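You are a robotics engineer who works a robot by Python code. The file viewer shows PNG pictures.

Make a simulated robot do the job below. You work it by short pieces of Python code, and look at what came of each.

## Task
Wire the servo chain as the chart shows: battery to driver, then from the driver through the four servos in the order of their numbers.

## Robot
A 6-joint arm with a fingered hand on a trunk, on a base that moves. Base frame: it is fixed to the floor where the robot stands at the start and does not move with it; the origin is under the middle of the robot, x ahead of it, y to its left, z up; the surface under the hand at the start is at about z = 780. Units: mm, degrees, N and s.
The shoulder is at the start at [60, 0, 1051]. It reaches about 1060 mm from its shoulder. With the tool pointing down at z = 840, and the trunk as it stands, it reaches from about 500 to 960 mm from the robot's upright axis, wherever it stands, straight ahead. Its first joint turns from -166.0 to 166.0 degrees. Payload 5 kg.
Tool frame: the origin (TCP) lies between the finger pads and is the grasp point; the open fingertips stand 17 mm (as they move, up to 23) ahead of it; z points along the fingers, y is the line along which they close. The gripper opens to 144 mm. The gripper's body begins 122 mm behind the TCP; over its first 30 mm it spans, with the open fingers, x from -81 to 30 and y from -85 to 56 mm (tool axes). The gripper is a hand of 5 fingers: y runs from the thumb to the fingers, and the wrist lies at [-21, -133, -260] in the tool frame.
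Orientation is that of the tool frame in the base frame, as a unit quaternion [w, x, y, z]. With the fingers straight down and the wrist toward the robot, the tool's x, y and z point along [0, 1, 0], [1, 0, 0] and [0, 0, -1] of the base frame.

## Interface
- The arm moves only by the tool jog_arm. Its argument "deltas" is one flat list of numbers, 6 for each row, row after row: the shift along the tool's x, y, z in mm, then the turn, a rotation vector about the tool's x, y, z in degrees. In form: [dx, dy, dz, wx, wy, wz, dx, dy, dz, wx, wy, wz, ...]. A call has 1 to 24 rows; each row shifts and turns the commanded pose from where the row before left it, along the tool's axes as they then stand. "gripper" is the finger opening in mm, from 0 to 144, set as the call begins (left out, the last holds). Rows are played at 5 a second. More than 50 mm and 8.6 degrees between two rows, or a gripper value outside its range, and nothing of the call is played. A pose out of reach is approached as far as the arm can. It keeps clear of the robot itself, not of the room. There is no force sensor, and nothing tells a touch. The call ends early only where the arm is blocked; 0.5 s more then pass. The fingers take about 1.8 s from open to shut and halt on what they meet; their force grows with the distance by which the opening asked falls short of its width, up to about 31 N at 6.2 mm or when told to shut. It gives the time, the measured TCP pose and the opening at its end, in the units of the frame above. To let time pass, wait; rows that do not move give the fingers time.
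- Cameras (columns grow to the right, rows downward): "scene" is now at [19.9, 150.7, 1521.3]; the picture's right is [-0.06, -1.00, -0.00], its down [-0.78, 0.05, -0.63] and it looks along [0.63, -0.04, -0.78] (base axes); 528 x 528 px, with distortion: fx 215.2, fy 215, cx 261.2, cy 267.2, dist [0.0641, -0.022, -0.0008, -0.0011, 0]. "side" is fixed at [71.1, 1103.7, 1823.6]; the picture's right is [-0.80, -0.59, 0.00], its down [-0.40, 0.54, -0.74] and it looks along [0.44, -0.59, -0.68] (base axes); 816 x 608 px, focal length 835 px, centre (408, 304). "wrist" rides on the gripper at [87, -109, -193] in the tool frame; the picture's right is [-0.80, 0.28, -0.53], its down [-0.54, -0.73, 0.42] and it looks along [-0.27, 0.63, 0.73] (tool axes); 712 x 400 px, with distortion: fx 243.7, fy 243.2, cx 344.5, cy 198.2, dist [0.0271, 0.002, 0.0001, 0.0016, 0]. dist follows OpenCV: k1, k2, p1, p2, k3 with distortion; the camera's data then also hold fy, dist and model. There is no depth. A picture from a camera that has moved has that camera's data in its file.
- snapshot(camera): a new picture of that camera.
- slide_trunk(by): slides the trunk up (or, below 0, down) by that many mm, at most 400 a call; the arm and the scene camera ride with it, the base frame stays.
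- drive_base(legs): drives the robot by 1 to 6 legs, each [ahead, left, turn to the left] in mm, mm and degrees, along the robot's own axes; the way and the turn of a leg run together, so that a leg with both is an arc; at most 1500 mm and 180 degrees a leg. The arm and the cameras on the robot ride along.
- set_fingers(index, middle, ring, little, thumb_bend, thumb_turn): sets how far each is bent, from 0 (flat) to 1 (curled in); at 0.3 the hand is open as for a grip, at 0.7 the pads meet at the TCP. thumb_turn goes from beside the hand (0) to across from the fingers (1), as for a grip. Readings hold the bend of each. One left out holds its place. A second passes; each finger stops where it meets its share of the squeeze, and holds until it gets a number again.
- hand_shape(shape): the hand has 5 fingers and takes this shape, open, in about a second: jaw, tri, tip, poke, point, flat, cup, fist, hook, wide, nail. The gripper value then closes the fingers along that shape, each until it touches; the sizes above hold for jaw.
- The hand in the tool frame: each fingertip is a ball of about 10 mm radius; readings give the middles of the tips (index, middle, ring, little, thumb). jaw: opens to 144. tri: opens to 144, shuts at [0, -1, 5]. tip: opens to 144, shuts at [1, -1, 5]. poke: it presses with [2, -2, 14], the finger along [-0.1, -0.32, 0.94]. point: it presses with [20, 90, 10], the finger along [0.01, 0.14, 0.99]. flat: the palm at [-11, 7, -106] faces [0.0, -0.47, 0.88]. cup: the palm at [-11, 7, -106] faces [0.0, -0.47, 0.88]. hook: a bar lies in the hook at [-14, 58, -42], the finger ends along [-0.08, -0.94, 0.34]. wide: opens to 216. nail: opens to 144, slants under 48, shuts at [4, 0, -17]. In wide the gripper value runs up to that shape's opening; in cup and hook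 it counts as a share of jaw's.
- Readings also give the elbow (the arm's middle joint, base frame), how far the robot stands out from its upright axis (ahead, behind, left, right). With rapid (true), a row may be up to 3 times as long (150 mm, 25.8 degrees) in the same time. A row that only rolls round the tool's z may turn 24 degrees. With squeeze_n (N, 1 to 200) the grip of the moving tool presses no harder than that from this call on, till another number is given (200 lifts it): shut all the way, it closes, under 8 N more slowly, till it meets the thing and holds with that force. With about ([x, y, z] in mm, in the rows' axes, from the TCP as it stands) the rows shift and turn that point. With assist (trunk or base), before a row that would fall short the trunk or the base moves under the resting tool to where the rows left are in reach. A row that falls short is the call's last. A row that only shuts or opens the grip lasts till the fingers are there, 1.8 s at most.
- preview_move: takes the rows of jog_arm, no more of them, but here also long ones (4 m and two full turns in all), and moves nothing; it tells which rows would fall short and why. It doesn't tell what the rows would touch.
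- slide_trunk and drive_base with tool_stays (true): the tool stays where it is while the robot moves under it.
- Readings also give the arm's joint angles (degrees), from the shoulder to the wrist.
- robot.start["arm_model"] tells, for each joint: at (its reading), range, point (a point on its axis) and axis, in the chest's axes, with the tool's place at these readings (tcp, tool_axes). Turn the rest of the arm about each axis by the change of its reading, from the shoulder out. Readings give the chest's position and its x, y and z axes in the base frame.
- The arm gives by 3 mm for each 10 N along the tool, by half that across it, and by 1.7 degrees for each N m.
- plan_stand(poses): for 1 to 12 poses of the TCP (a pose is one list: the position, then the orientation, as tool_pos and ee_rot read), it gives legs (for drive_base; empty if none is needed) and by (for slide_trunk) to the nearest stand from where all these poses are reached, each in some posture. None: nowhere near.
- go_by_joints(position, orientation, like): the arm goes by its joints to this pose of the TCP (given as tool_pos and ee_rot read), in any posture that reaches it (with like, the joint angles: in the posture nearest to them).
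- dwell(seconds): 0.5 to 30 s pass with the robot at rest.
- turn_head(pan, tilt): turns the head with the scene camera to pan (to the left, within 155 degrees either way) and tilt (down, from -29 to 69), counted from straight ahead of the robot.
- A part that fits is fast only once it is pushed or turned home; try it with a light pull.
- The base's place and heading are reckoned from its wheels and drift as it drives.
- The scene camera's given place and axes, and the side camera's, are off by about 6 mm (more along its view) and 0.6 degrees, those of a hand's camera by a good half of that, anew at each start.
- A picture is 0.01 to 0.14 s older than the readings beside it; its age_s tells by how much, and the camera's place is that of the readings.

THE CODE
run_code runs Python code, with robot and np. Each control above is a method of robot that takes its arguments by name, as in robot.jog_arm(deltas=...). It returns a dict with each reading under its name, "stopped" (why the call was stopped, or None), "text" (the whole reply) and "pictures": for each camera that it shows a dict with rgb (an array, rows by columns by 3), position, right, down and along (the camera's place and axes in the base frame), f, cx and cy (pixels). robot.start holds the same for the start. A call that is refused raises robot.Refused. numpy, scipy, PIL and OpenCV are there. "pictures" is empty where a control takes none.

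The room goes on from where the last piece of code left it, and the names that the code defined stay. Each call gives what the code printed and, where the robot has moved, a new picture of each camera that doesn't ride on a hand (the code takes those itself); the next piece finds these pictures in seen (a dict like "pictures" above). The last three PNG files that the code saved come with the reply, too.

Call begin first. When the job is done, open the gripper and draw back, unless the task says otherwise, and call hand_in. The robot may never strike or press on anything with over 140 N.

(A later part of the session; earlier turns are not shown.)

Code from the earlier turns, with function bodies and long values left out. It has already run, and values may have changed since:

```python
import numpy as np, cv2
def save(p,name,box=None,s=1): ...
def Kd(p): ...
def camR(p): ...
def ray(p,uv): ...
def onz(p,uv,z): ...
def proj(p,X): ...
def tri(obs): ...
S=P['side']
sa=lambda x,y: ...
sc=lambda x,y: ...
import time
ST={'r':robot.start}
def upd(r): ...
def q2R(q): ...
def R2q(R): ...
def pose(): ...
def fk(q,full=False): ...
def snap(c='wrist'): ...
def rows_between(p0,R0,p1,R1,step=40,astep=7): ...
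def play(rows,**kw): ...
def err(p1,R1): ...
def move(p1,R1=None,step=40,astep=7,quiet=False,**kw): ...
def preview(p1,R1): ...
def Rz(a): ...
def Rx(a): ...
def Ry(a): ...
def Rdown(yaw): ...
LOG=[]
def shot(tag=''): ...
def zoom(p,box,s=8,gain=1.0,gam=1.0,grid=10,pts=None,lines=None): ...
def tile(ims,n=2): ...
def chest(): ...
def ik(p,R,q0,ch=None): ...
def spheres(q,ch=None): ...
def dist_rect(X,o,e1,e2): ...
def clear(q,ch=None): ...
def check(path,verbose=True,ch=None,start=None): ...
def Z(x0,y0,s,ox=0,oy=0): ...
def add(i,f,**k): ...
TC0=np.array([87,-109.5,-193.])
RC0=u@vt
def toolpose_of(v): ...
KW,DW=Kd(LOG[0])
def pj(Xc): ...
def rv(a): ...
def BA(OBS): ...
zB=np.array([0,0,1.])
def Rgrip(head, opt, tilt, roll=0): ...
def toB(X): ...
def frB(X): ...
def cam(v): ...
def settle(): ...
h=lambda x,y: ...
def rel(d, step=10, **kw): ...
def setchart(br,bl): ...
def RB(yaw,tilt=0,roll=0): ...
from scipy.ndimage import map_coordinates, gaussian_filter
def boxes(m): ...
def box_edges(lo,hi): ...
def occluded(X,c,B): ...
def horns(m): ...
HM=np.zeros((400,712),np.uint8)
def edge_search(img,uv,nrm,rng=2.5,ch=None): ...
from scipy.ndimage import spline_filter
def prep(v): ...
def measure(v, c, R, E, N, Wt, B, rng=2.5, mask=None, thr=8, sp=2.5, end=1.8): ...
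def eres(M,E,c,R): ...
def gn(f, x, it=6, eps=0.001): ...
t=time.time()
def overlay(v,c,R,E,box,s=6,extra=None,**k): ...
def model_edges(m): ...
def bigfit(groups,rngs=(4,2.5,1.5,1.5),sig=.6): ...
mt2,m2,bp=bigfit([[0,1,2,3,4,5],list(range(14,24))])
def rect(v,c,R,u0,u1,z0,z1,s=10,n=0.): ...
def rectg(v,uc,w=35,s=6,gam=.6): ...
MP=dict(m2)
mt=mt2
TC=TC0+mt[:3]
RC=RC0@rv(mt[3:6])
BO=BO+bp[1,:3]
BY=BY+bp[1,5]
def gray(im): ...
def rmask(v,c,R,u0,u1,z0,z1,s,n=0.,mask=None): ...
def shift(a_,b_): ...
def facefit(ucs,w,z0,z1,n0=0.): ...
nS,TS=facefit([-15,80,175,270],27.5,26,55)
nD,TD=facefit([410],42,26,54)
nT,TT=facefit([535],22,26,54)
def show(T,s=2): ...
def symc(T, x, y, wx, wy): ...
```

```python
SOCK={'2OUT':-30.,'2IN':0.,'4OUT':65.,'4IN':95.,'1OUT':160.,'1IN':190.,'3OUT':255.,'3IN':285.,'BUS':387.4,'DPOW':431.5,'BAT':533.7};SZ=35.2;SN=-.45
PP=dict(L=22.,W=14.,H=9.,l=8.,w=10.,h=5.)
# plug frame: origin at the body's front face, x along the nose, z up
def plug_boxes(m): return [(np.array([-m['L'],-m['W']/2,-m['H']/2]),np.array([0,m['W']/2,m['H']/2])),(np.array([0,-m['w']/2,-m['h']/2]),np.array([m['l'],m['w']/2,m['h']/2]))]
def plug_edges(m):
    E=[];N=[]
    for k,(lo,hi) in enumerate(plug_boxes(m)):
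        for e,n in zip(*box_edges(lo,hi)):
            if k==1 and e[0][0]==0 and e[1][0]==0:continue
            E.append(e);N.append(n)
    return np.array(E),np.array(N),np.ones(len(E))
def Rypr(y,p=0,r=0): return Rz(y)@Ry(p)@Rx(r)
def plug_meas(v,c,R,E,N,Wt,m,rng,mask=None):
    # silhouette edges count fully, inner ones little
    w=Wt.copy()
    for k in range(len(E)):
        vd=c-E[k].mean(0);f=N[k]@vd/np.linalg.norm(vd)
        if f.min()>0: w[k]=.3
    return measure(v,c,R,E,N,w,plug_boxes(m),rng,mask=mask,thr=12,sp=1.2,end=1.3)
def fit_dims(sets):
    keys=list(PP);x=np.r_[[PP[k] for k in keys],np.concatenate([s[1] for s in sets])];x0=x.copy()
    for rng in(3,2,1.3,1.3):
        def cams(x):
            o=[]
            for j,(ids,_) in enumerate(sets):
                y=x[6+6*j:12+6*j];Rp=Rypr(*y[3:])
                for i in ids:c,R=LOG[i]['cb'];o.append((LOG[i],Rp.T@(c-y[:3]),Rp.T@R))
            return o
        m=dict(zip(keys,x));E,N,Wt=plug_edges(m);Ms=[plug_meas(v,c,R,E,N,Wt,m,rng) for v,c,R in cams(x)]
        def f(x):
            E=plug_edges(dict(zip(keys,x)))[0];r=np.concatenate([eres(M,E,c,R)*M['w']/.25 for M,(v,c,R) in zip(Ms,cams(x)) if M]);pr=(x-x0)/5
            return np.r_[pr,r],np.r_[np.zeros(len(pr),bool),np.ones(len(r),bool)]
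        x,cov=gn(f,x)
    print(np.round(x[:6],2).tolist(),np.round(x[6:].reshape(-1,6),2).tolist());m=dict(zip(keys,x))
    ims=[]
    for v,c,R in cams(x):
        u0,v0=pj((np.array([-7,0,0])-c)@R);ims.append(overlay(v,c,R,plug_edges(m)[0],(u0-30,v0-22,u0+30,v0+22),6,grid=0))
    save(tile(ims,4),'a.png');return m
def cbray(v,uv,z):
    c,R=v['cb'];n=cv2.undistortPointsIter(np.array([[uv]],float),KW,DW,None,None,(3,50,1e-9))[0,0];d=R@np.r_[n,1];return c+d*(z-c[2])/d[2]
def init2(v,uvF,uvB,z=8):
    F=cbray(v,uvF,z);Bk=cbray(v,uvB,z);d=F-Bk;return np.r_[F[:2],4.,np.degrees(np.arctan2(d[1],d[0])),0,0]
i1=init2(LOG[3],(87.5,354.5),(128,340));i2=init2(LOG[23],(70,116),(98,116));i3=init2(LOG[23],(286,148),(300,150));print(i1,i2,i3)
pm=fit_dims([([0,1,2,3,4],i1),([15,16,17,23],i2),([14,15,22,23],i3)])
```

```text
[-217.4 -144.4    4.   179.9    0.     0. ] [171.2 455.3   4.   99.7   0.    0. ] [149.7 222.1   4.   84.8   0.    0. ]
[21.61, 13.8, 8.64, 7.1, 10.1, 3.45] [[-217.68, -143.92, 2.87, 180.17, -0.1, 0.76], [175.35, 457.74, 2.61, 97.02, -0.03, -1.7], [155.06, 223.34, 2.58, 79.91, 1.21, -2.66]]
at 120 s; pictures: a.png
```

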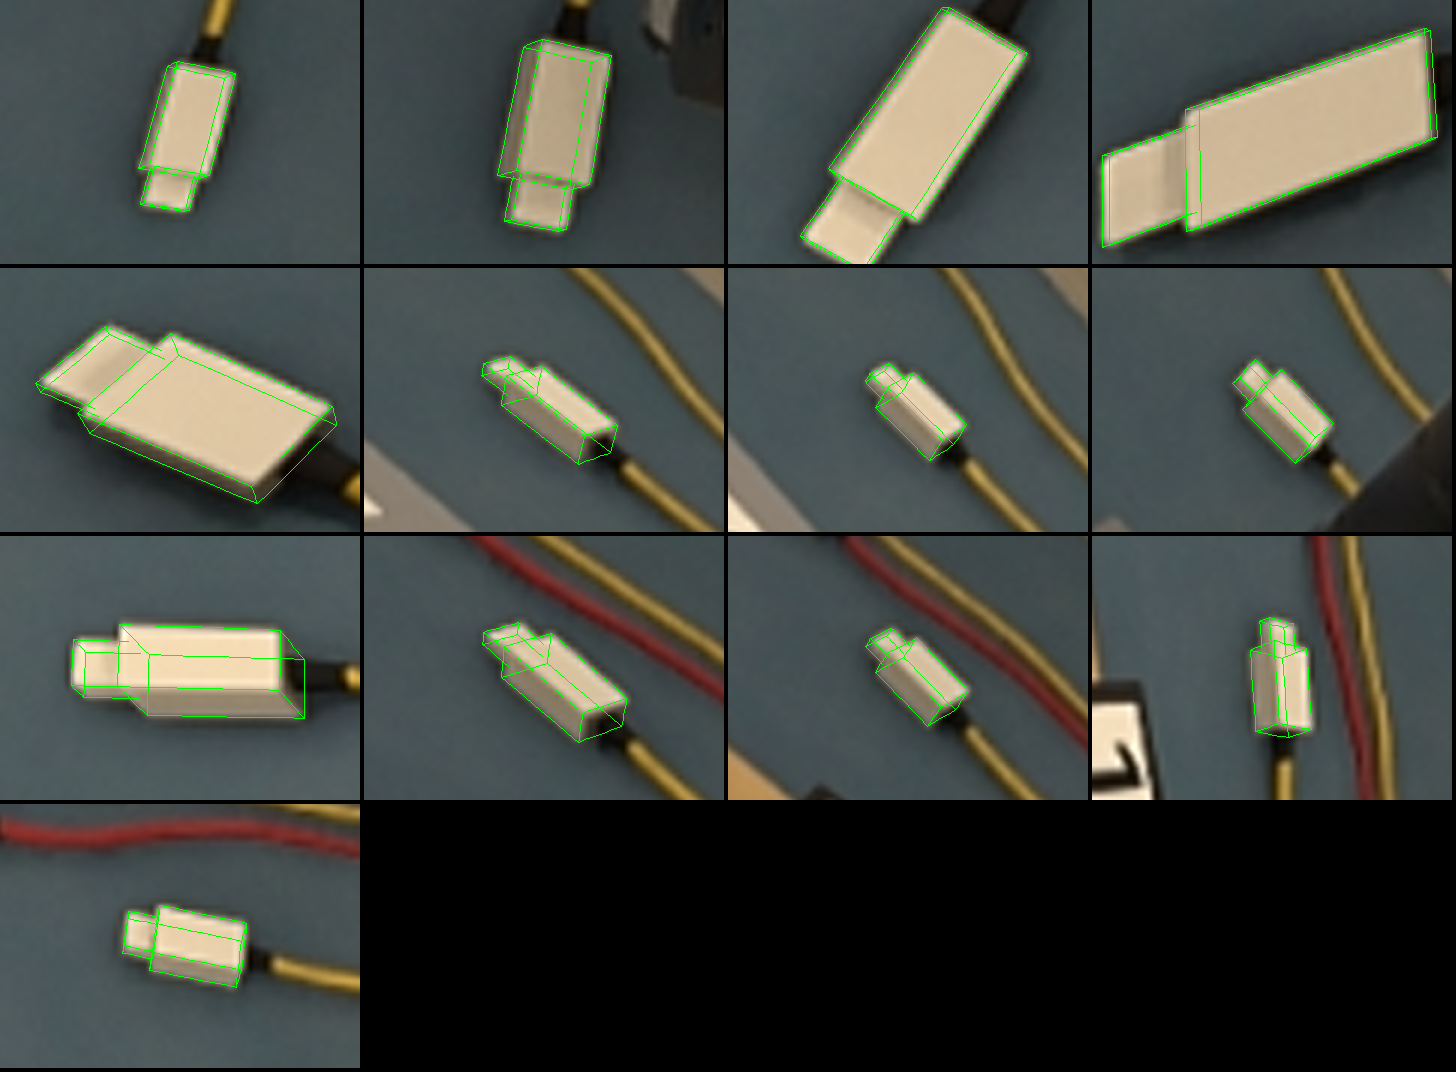

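```python
PP=dict(L=21.8,W=13.9,H=8.8,l=7.1,w=10.1,h=4.0);TZ=-1.8
EB,NB_,WB=model_edges(MP);BB=list(boxes(MP))+horns(MP)
def camB0(v):
    p,R=toolpose_of(v);return toB(p+R@TC),Rz(BY).T@R@RC
def loc(v,rngs=(2.5,1.5),sp=.6,sr=.08,mask=None,verbose=False):
    c0,R0=camB0(v);x=np.zeros(6);n=0;cov=np.eye(6)
    sp=np.ones(3)*sp;sr=np.ones(3)*sr
    for rng in rngs:
        M=measure(v,c0+x[:3],rv(x[3:])@R0,EB,NB_,WB,BB,rng,mask=mask)
        if M is None:break
        def f(x):
            r=eres(M,EB,c0+x[:3],rv(x[3:])@R0)*M['w'];r=r/np.sqrt(np.sqrt(1+(r/.4)**2))/.6
            return np.r_[x[:3]/sp,x[3:]/sr,r],np.r_[np.zeros(6,bool),np.ones(len(r),bool)]
        x,cov=gn(f,x,8);n=len(M['t']);med=np.median(abs(eres(M,EB,c0+x[:3],rv(x[3:])@R0)))
    v['cb']=(c0+x[:3],rv(x[3:])@R0)
    Rt=v['cb'][1]@RC.T;v['tb']=(v['cb'][0]-Rt@TC,Rt)
    if verbose and n:print('loc',n,'med %.2f'%med,np.round(x,2).tolist(),'tcp',np.round(v['tb'][0],2).tolist())
    return v
def look(tag='',**k):
    settle();return loc(shot(tag),**k)
def goB(p,R=None,**k): return move(frB(p),R,**k)
check([(frB([150,0,120]),RB(0)),(frB([185,-30,60]),RB(0))])
goB([150,0,120],RB(0));goB([185,-30,60],RB(0));v=look('red',verbose=True);vr1=v
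for dd in([0,0,0],[.5,0,0],[.5,0,0],[.5,0,0],[-.5,0,0],[-.5,0,0],[0,.5,0],[0,.5,0],[0,-.5,0],[0,-.5,0],[0,0,.5],[0,0,.5],[0,0,-.5],[0,0,-.5]):
    rel(Rz(BY)@np.array(dd));v=look();print(dd,np.round(toB(pose()[0]),1),np.round(toB(toolpose_of(v)[0]),2).tolist(),np.round(v['tb'][0],2).tolist())
save(vr1,'a.png',None,2)
```

```text
[853.6  24.9 900.1] q [ 21.9  31.1  76.2   9.6  46.6 -48.1] ikerr 0.0 dq 9 {'chart': (284, 18), 'wallR': (318, 10), 'wallB': (78, 11)}
[894.3   3.3 840.1] q [ 23.1  41.6  68.   12.1  44.6 -50.6] ikerr 0.0 dq 4 {'chart': (399, 20), 'wallR': (289, 10), 'wallB': (43, 11)}
at [853.4  26.4 900.2] err [-0.2  1.5  0.1] [ 0.1 -0.1 -0.2] gap 26.0 q [21.7, 30.6, 0.0, 76.9, 9.5, 46.1, -47.5]
at [890.9   4.1 841.9] err [-3.4  0.8  1.8] [0.1 0.5 0.4] gap 26.0 q [23.1, 41.0, 0.0, 68.5, 12.0, 45.3, -51.0]
loc 116 med 0.09 [-1.2, -0.0, 0.02, 0.0, 0.09, 0.01] tcp [180.97, -28.44, 60.49]
[0, 0, 0] [181.8 -28.7  61.5] [182.46, -28.46, 60.53] [180.98, -28.43, 60.38]
[0.5, 0, 0] [183.9 -29.6  60.7] [183.36, -29.94, 59.73] [181.83, -29.9, 59.58]
[0.5, 0, 0] [185.3 -29.7  59.7] [185.29, -29.57, 59.24] [183.73, -29.66, 59.11]
[0.5, 0, 0] [187.  -31.3  58.5] [186.29, -31.71, 58.25] [184.67, -31.9, 58.12]
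[-0.5, 0, 0] [187.  -31.3  58.5] [186.29, -31.71, 58.25] [184.7, -31.88, 58.12]
[-0.5, 0, 0] [184.9 -30.8  58.3] [184.46, -30.8, 57.97] [183.4, -30.9, 57.88]
[0, 0.5, 0] [185.1 -30.5  59.1] [184.89, -30.26, 58.18] [184.38, -30.4, 58.15]
[0, 0.5, 0] [186.3 -30.9  58. ] [186.26, -30.96, 57.9] [185.53, -31.06, 57.85]
[0, -0.5, 0] [186.2 -31.3  57.8] [186.17, -31.35, 57.7] [185.35, -31.48, 57.64]
[0, -0.5, 0] [185.7 -31.7  58. ] [185.87, -31.49, 58.07] [185.26, -31.61, 58.02]
[0, 0, 0.5] [186.7 -31.3  58.7] [186.41, -31.23, 58.62] [185.21, -31.34, 58.53]
[0, 0, 0.5] [187.6 -31.2  59.4] [186.78, -31.15, 59.03] [186.69, -31.15, 59.03]
[0, 0, -0.5] [187.7 -31.2  59.4] [186.94, -31.25, 59.1] [186.72, -31.25, 59.08]
[0, 0, -0.5] [185.3 -31.   59.5] [185.59, -31.19, 58.94] [184.91, -31.35, 58.9]
at 137 s; pictures: scene, side, a.png
```

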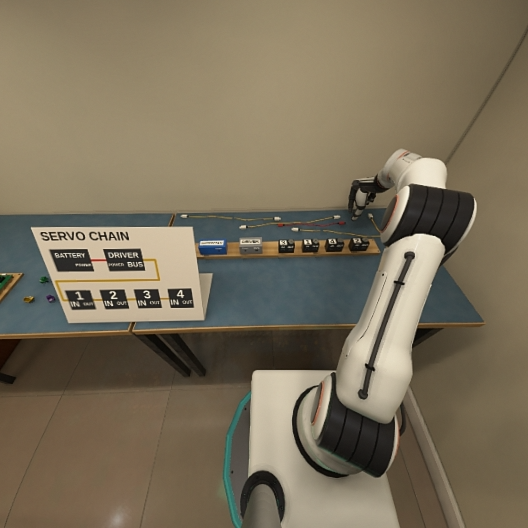

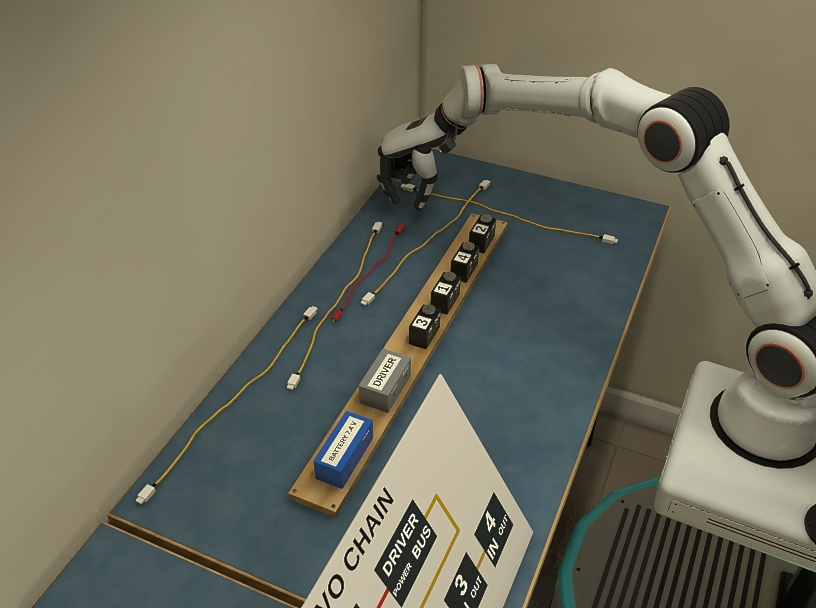

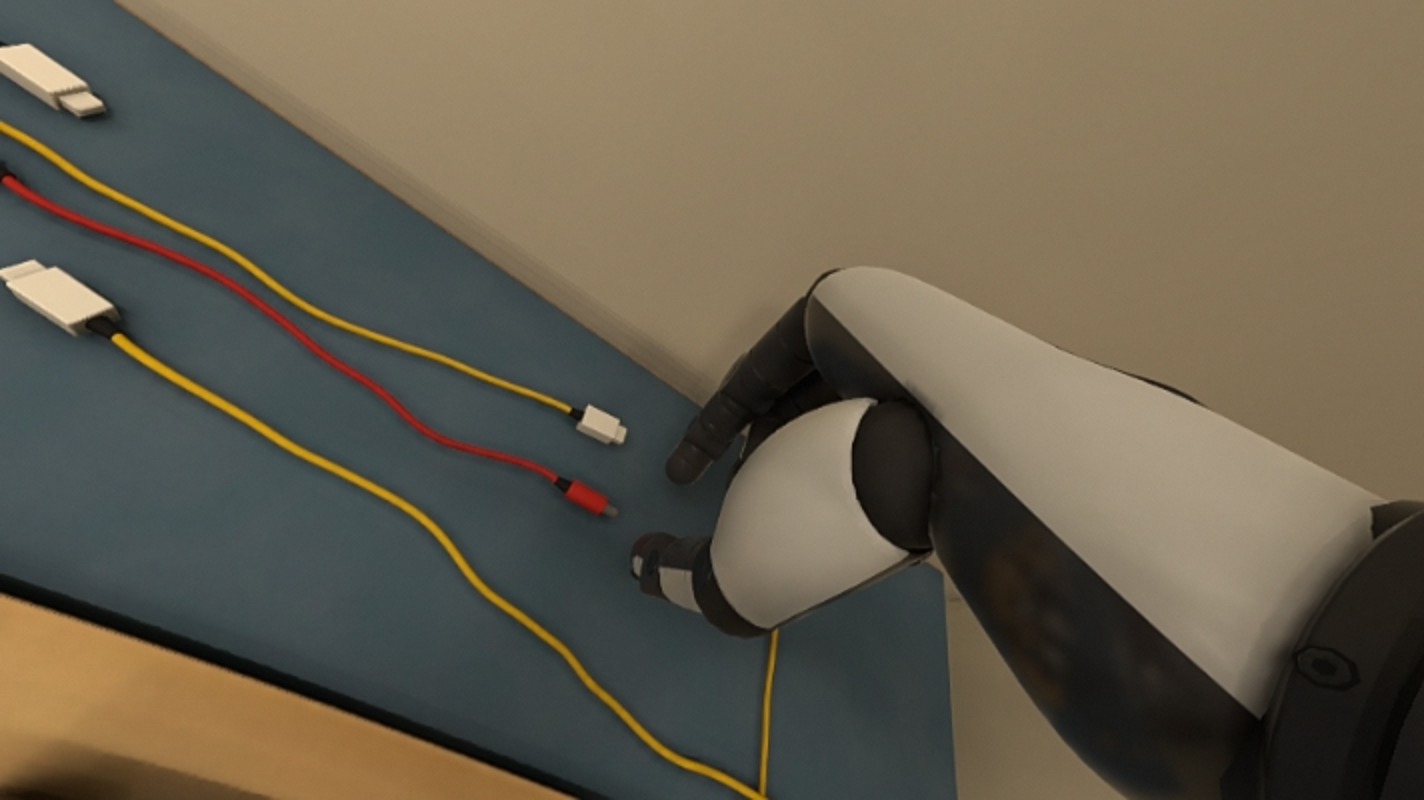

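```python
def track(v0,v1,uv,w=12):
    a_=cv2.getRectSubPix(gray(v0['rgb']),(2*w+1,2*w+1),tuple(map(float,uv)));b_=gray(v1['rgb'])
    wm=np.array([[1,0,uv[0]-w],[0,1,uv[1]-w]],np.float32)
    x0,y0=int(uv[0]-w-8),int(uv[1]-w-8);m=cv2.matchTemplate(b_[y0:y0+2*w+17,x0:x0+2*w+17],a_,cv2.TM_CCOEFF_NORMED);j=np.unravel_index(m.argmax(),m.shape);wm[:,2]=(x0+j[1],y0+j[0])
    cc,wm=cv2.findTransformECC(a_,b_,wm,cv2.MOTION_TRANSLATION,(3,50,1e-5),None,1);return wm[:,2]+w
uv0=(300,212);X=onz(cam(vr1),uv0,785)
for v in LOG[vr1['id']:]:
    t_=track(vr1,v,uv0);p,R=v['tool'];p0,R0=vr1['tool']
    a1=pj((X-(p+R@TC))@(R@RC))-pj((X-(p0+R0@TC))@(R0@RC));a2=proj(v,X)-proj(vr1,X)
    print(np.round(t_-uv0,1),a1,a2,v['read']['joint angles'])
```

```text
[0. 0.] [0. 0.] [0. 0.] [23.1, 40.9, 0.0, 68.9, 12.3, 44.7, -51.0]
[0.1 0. ] [ 0. -0.] [ 0.1 -0. ] [23.1, 40.9, 0.0, 68.9, 12.3, 44.7, -51.0]
[-0.8 -0.5] [-1.   0.6] [-0.9 -1.3] [23.1, 41.2, 0.0, 68.5, 12.3, 44.8, -51.1]
[-1.7  0.5] [-1.2  1.2] [-1.   0.5] [23.1, 41.5, 0.0, 68.0, 12.1, 45.0, -50.9]
[-2.2  0.9] [-2.5  1.1] [-2.8 -0.8] [23.1, 41.7, 0.0, 67.7, 12.0, 45.1, -50.9]
[-2.2  0.9] [-2.5  1.1] [-2.8 -0.8] [23.1, 41.7, 0.0, 67.7, 12.0, 45.1, -50.9]
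[-2.  0.] [-1.4 -0. ] [-1.4 -1.3] [23.2, 41.6, 0.0, 68.0, 12.1, 45.0, -51.0]
[-1.8  0.9] [-1.5  0.5] [-1.1 -0.7] [23.1, 41.7, 0.0, 67.8, 12.0, 45.0, -50.9]
[-2.4  1.2] [-1.9  0.7] [-2.2  0.1] [23.1, 41.9, 0.0, 67.5, 11.9, 45.1, -50.8]
[-2.5  1. ] [-2.1  0.4] [-2.4 -0.2] [23.1, 41.9, 0.0, 67.5, 12.0, 45.1, -50.9]
[-2.6  0.7] [-2.2 -0. ] [-2.3  0.1] [23.1, 41.9, 0.0, 67.5, 12.0, 45.1, -50.9]
[-3.2  0.8] [-2.6  1. ] [-2.4  0.1] [23.2, 41.9, 0.0, 67.4, 11.9, 45.3, -51.0]
[-2.9  1.3] [-2.9  1.8] [-2.8  0.2] [23.1, 41.8, 0.0, 67.4, 11.9, 45.3, -50.9]
[-2.9  1.3] [-3.1  1.9] [-2.8  0.2] [23.1, 41.8, 0.0, 67.4, 11.9, 45.3, -50.9]
[-2.8  0.7] [-2.1  0.5] [-2.8 -0. ] [23.1, 41.8, 0.0, 67.5, 12.0, 45.2, -51.0]
at 137 s; pictures: none, as the robot has not moved
```

```python
v=LOG[-1];v23=LOG[23];v14=LOG[14];v19=LOG[19]
save(tile([zoom(v,(270,230,315,268),14),zoom(v23,(222,110,267,148),14),zoom(v14,(150,18,195,56),14),zoom(v19,(402,335,447,373),14)]),'a.png')
```

```text
at 137 s; pictures: a.png
```

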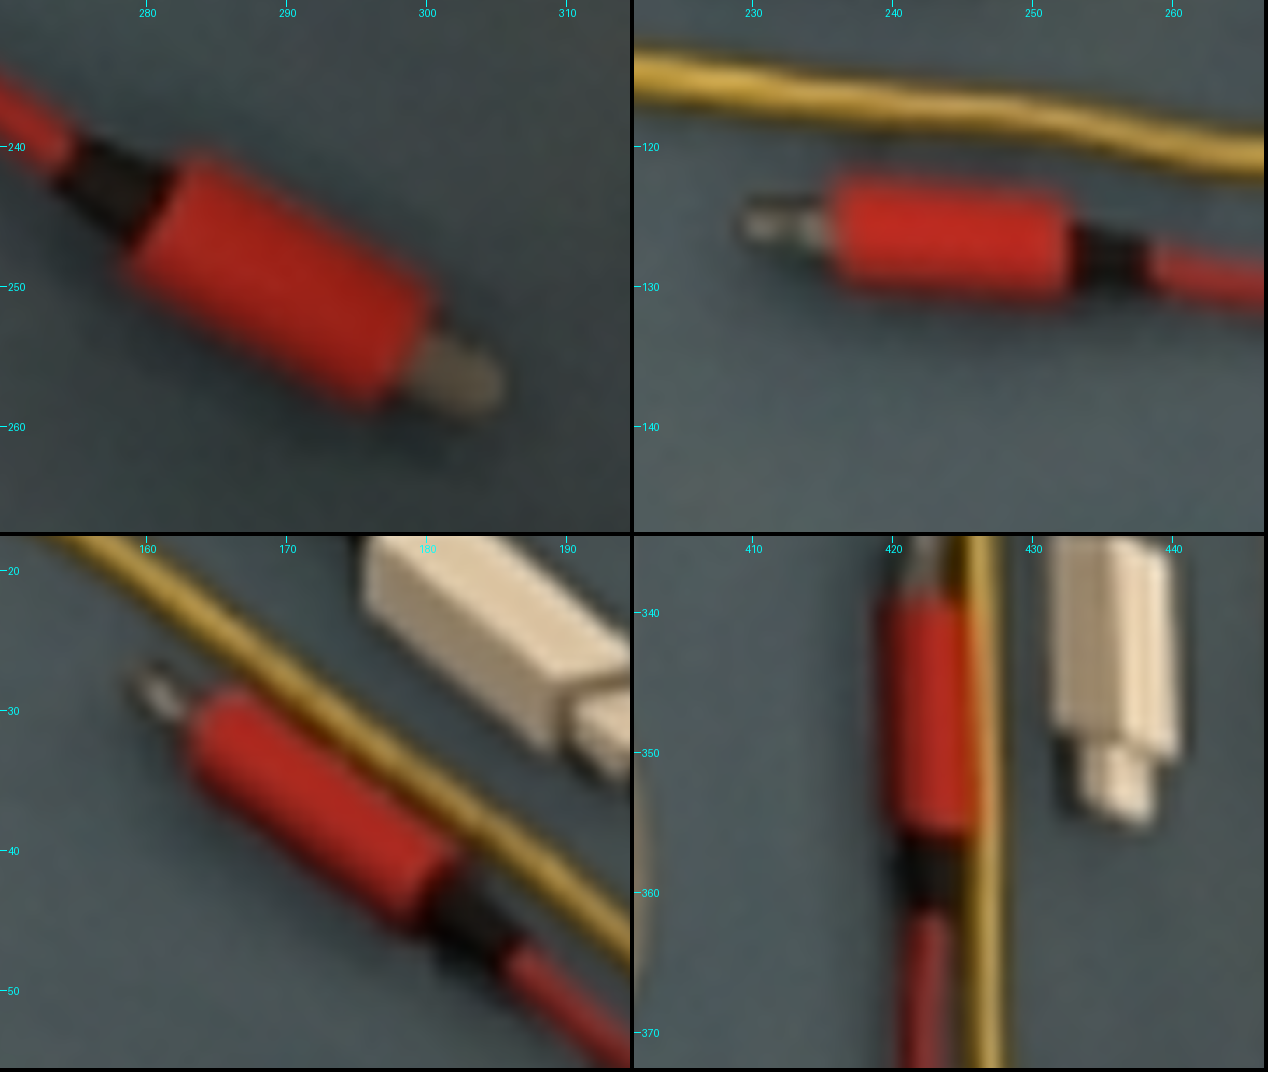

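```python
def kray(v,uv,z):
    c,R=camB0(v);n=cv2.undistortPointsIter(np.array([[uv]],float),KW,DW,None,None,(3,50,1e-9))[0,0];d=R@np.r_[n,1];return c+d*(z-c[2])/d[2]
def reach(pB,R,tol=.9,n=3,step=25,astep=6,**kw):
    for i in range(n):
        p,Rm=pose();play(rows_between(p,Rm,frB(pB),R,step,astep),**kw);settle();e,a_=err(frB(pB),R)
        if np.linalg.norm(e)<tol and np.linalg.norm(a_)<.6:break
    return e@Rz(BY),a_
F=kray(v,(298.2,254.5),TZ+5.5);K_=kray(v,(281.3,244.5),TZ+5.5);dv=(F-K_)/np.linalg.norm(F-K_);hd=np.degrees(np.arctan2(dv[1],dv[0]));print(F,K_,np.linalg.norm(F-K_),hd)
GC=np.array([1.2,-1.2,0])
Rg=RB(hd+90);G=F-dv*14-Rz(BY).T@Rg@GC
upd(robot.jog_arm(deltas=[0]*6,gripper=24))
print(reach([G[0],G[1],26],Rg));v1=shot('pre');print(ST['r']['fingertips'],ST['r']['finger_gap'])
print(reach([G[0],G[1],TZ+17],Rg,step=4));v2=shot('pre');print(ST['r']['fingertips'])
ims=[zoom(v1,(290,205,380,295),7),zoom(v2,(290,205,380,295),7)]
for i in range(4):
    rel([0,0,-1.0]);settle();print(toB(pose()[0]),ST['r']['fingertips'][0],ST['r']['fingertips'][4])
v3=shot('pre');ims.append(zoom(v3,(290,205,380,295),7));save(tile(ims),'a.png')
```

```text
[187.  -11.8   3.7] [187.3   9.9   3.7] 21.75220482988099 -90.82467152115433
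(array([-0.4,  0.1,  0.7]), array([-0.2, -0. ,  0. ]))
[[0.0, 22.0, 5.7], [-12.0, -4.6, -67.0], [-34.6, -9.7, -77.7], [-52.2, -11.9, -87.8], [0.2, -22.8, 4.7]] 22.8
(array([-0.5,  0.4,  2.1]), array([0.5, 0.2, 0.4]))
[[0.2, 22.2, 6.0], [-12.0, -4.6, -67.0], [-34.6, -9.7, -77.7], [-52.2, -11.9, -87.8], [-0.8, -23.2, 5.6]]
[191.7  -0.   17.4] [1.2, 18.8, 5.3] [0.3, -17.5, 2.8]
[189.    1.5  17.7] [-0.1, 22.1, 6.8] [-0.3, -26.4, 4.9]
[191.9   0.2  17.3] [0.6, 23.2, 5.7] [-0.4, -21.5, 4.3]
[192.3   0.2  17.6] [0.2, 23.4, 5.8] [0.3, -23.0, 3.7]
at 148 s; pictures: scene, side, a.png
```

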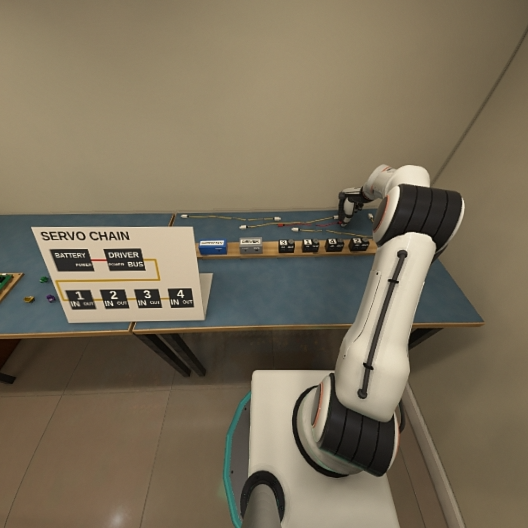

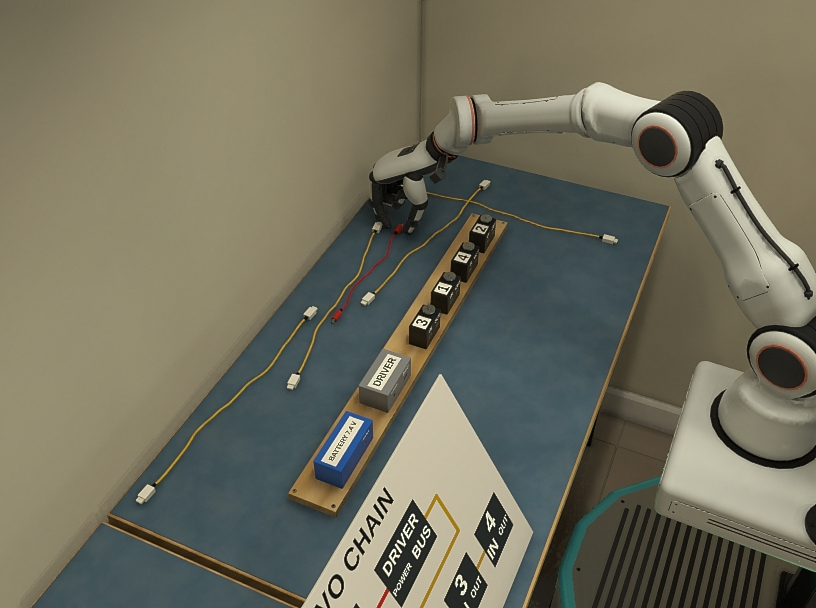

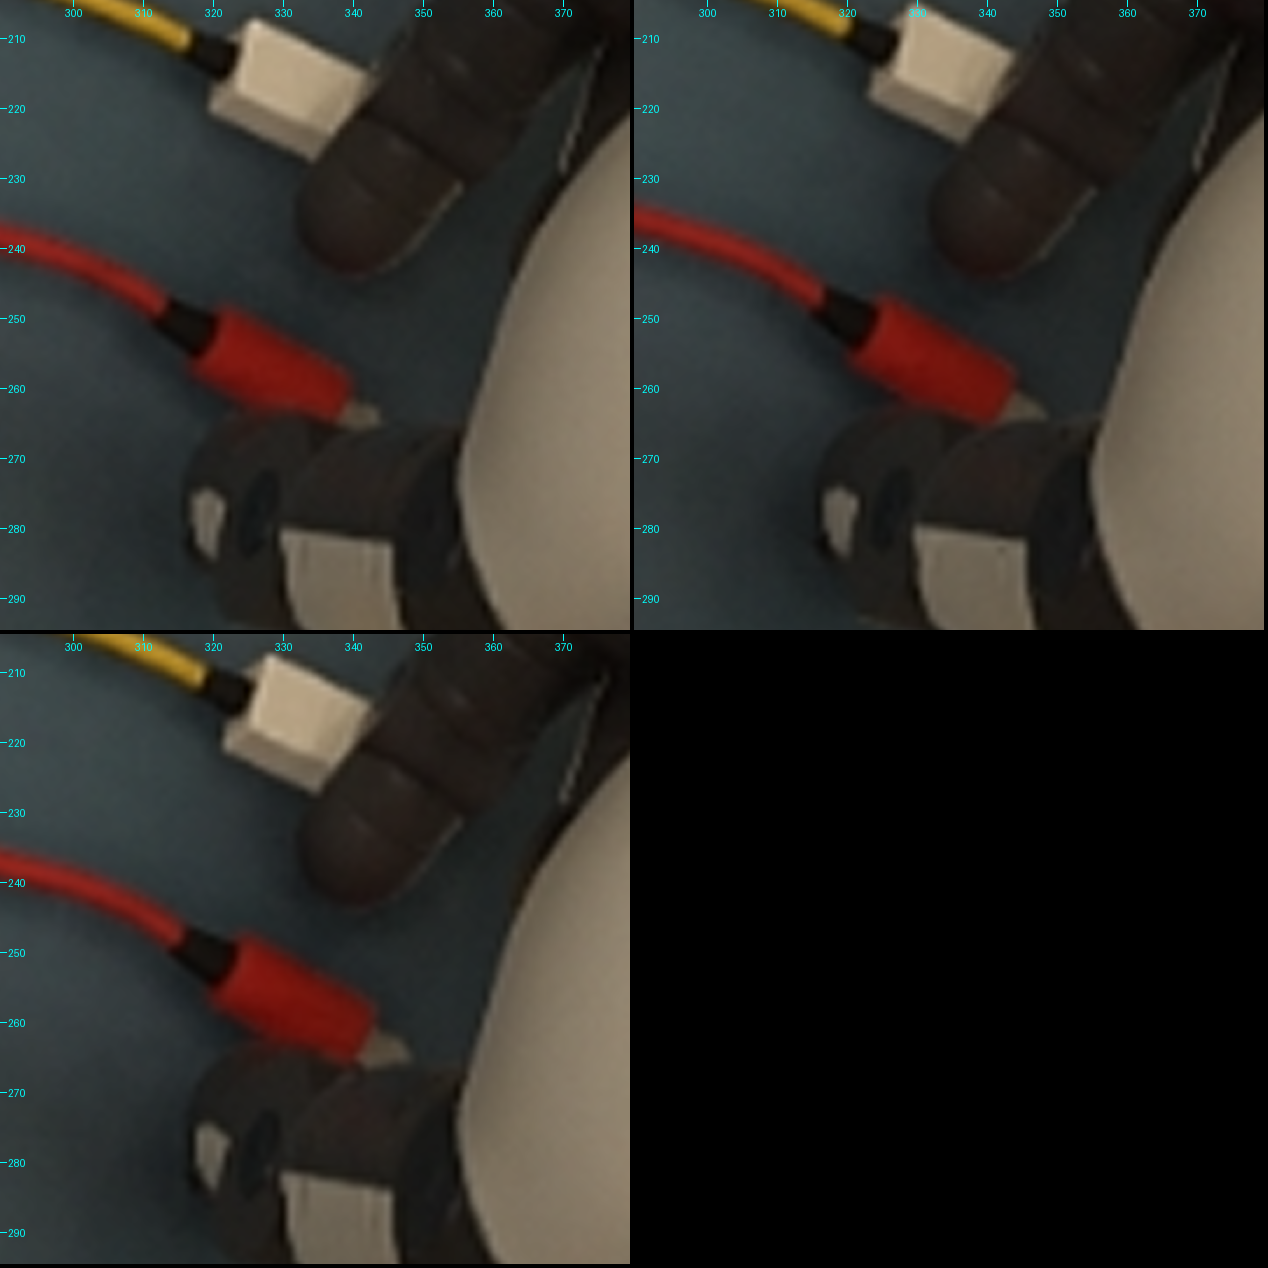

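```python
def pjT(X): return pj((np.array(X,float)-TC)@RC)
print(pjT([0.3,22.5,5.7]),pjT([0,-23,4.5]),pjT([0,0,10]),pjT([0,0,14]))
for i in range(9):
    rel([0,0,1.0]);settle();v=shot();print(toB(pose()[0]),toB(toolpose_of(v)[0]),np.round(track(v3,v,(305,238),8)-(305,238),1),np.round(track(v3,v,(340,238),8)-(340,238),1),np.round(track(v3,v,(330,280),8)-(330,280),1))
```

```text
[341.3 233.5] [327.9 274.1] [332.7 253.7] [330.6 254.7]
[192.4   0.1  17.7] [191.7  -0.1  17.1] [-0.4 -0.2] [-0.1 -0.1] [-0.  -1.2]
[191.9   0.1  17.6] [191.3   0.   17. ] [1.2 0.1] [ 0.3 -0.6] [-0.8  0.1]
[190.2   1.   17.7] [190.5   0.9  16.9] [ 1.4 -0.9] [-1.3  2.3] [-0.2 -2.5]
[190.1   1.3  17.2] [190.2   0.4  16.8] [ 2.4 -0.5] [-0.8  2.1] [-0.1  0.3]
[188.4   1.   17.4] [189.4   0.6  17.4] [ 2.9 -1.6] [-0.1  0.4] [-0.2  0.4]
[188.6   0.9  17.9] [189.6   0.6  17.9] [ 2.4 -1.5] [-0.3  0.3] [-0.4 -0.6]
[188.5   1.2  18. ] [189.5   1.   17.9] [ 3.1 -1.1] [-0.1  0.3] [-0.4 -0.6]
[189.1   1.3  17.9] [189.5   1.5  17.7] [ 2.5 -1.2] [ 0.3 -0.4] [-0.4 -0.5]
[188.9   1.5  18.3] [189.3   1.5  17.8] [ 2.3 -1.1] [ 0.3 -0.3] [-0.4 -0.6]
at 158 s; pictures: scene, side
```

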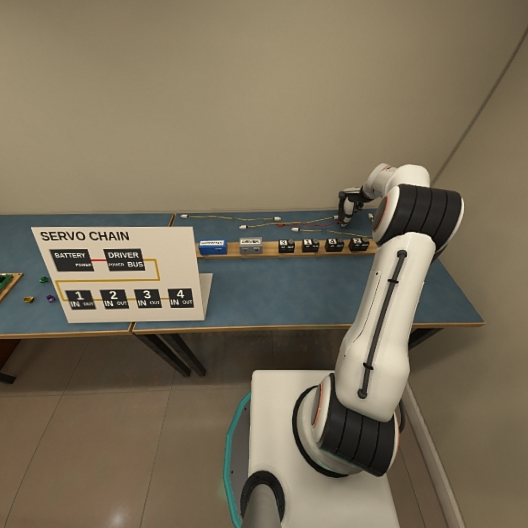

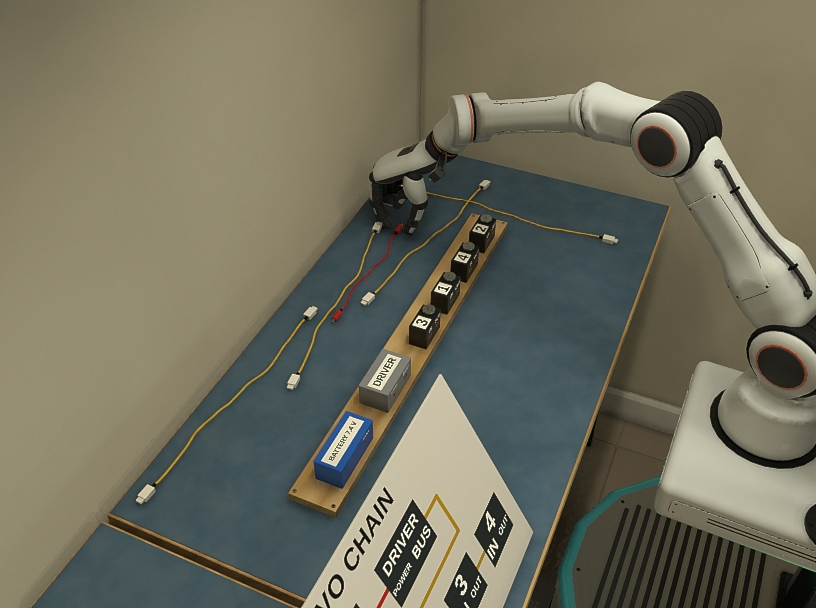

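```python
TC=TC+np.array([0,0,-2.5]);BO=BO+np.array([0,0,2.5]);ZC=15.4
rel([0,0,-1.0]);settle();va=shot('before close')
r=upd(robot.jog_arm(deltas=[0]*6,gripper=0,squeeze_n=20));settle();vb=shot('closed');print(ST['r']['finger_gap'],ST['r']['fingertips'],toB(pose()[0]))
rel([0,0,24],step=6);settle();vc=shot('lift');print(ST['r']['finger_gap'],ST['r']['fingertips'],toB(pose()[0]))
rel([0,0,50],step=10);settle();vd=shot('lift');print(ST['r']['finger_gap'],ST['r']['fingertips'],toB(pose()[0]))
GB=(295,215,375,290)
save(tile([zoom(v,GB,8,gam=.7) for v in(va,vb,vc,vd)]),'a.png')
```

```text
0.0 [[1.9, 11.1, 7.3], [-11.8, -5.2, -72.5], [-35.0, -8.6, -82.4], [-51.9, -11.0, -91.0], [0.0, -11.5, 4.1]] [188.8   1.5  16.2]
0.0 [[1.8, 5.6, 4.5], [-11.4, -5.8, -77.8], [-35.6, -7.2, -89.2], [-51.9, -9.6, -96.0], [0.1, -7.8, 2.7]] [188.    1.8  37.3]
0.0 [[4.7, 5.7, 5.6], [-12.2, -3.4, -82.8], [-36.0, -6.1, -93.4], [-53.3, -7.9, -100.0], [0.9, -6.5, 2.8]] [188.2   1.4  87.7]
at 165 s; pictures: scene, side, a.png
```

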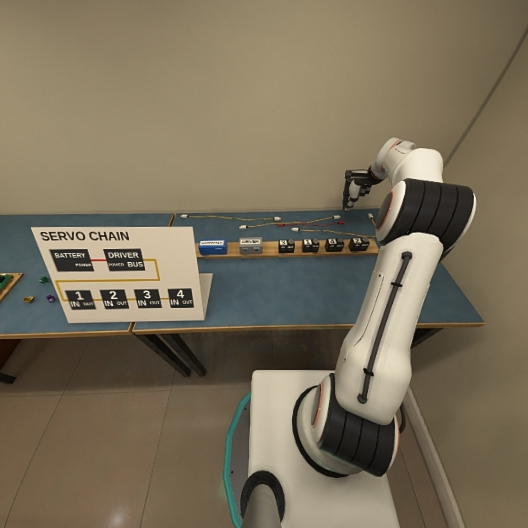

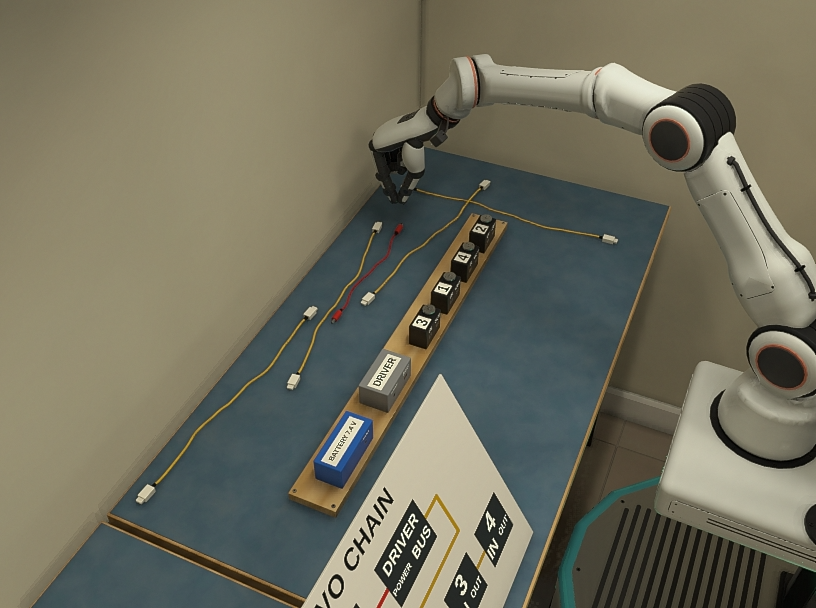

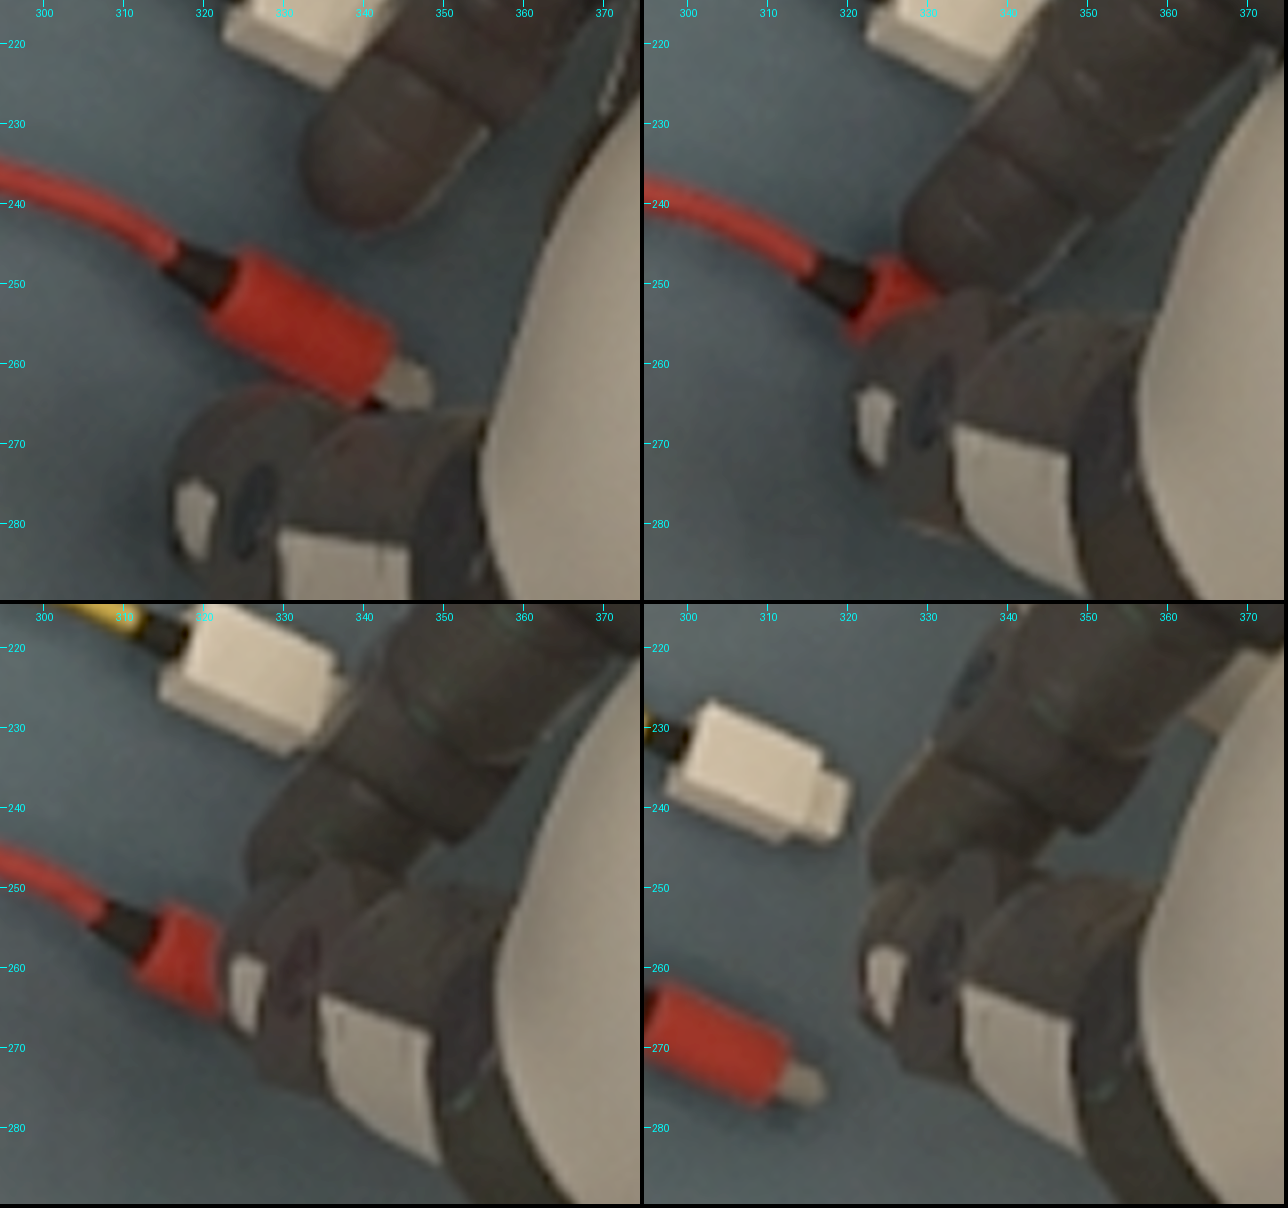

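```python
upd(robot.jog_arm(deltas=[0]*6,gripper=24))
sc_=toB(S['position']);al=S['along']@Rz(BY)
pT=sc_+al*800;print(pT)
x=-al;y=np.array([1.,0,0]);y-=x*(x@y);y/=np.linalg.norm(y);Rs=Rz(BY)@np.array([x,y,np.cross(x,y)]).T
path=[(frB([100,100,300]),RB(0)),(frB([0,400,500]),RB(0,20)),(frB(pT),Rs)]
o=check(path)
if all(x[1]<1 and x[2]<25 and x[3]['chart'][0]>60 for x in o):
    for p,R in path: move(p,R,quiet=True)
    ims=[];wi=[]
    for sh,g in(('tip',14),('nail',30),('nail',14),('nail',5)):
        upd(robot.hand_shape(shape=sh));upd(robot.jog_arm(deltas=[0]*6,gripper=g));settle();s=snap('side');print(sh,g,ST['r']['finger_gap'],ST['r']['fingertips'],ST['r']['bend'])
        u0,v0=proj(s,pose()[0]);ims.append(zoom(s,(u0-85,v0-75,u0+85,v0+35),4,gam=.6,grid=20));wi.append(zoom(shot(),(285,200,385,310),4,gam=.6,grid=20))
    save(tile(ims),'a.png');save(tile(wi,4),'b.png')
```

```text
[-138.3  685.7  499.4]
[ 782.8  111.4 1082.6] q [ 14.2  14.8  73.7  -6.6  65.6 -36.8] ikerr 0.0 dq 3 {'chart': (398, 20), 'wallR': (330, 10), 'wallB': (49, 4)}
[ 619.1  382.  1282.6] q [-10.6   4.6  60.3 -15.9  89.2  -9.3] ikerr 0.0 dq 3 {'chart': (291, 1), 'wallR': (439, 40), 'wallB': (136, 11)}
[ 421.3  630.3 1282.1] q [-40.4 -10.1  90.5   5.8  43.1  18.9] ikerr 0.0 dq 5 {'chart': (222, 1), 'wallR': (534, 26), 'wallB': (241, 11)}
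at [ 786.7  114.2 1080.4] err [ 3.9  2.8 -2.2] [ 0.  -0.2 -0.1] gap 22.5 q [13.9, 15.4, 0.0, 73.2, -6.6, 65.1, -36.4]
at [ 416.3  626.9 1285.7] err [-5.  -3.4  3.6] [-0.3  0.2  0.2] gap 22.5 q [-40.4, -10.5, 0.0, 90.3, 5.5, 44.2, 18.7]
tip 14 13.2 [[0.7, 15.7, 6.0], [-13.2, -5.1, -65.7], [-36.4, -10.2, -77.3], [-50.9, -10.9, -87.9], [-0.4, -17.8, 4.4]] [0.66, 0.93, 0.95, 0.96, 0.67, 1.0]
nail 30 28.4 [[3.3, 25.6, -15.0], [-12.2, -6.2, -66.3], [-36.4, -10.3, -78.8], [-52.3, -12.0, -88.6], [3.2, -26.0, -18.2]] [0.71, 0.93, 0.95, 0.96, 0.48, 1.0]
nail 14 14.1 [[3.2, 17.2, -16.0], [-11.8, -5.3, -67.4], [-34.5, -10.5, -78.4], [-51.8, -10.5, -87.5], [3.2, -18.4, -18.0]] [0.73, 0.93, 0.95, 0.96, 0.52, 1.0]
nail 5 6.0 [[5.3, 12.7, -16.1], [-12.9, -6.2, -67.2], [-34.8, -10.0, -79.3], [-51.8, -10.5, -87.5], [3.3, -13.8, -18.1]] [0.74, 0.93, 0.95, 0.96, 0.54, 1.0]
at 190 s; pictures: scene, side, a.png, b.png
```

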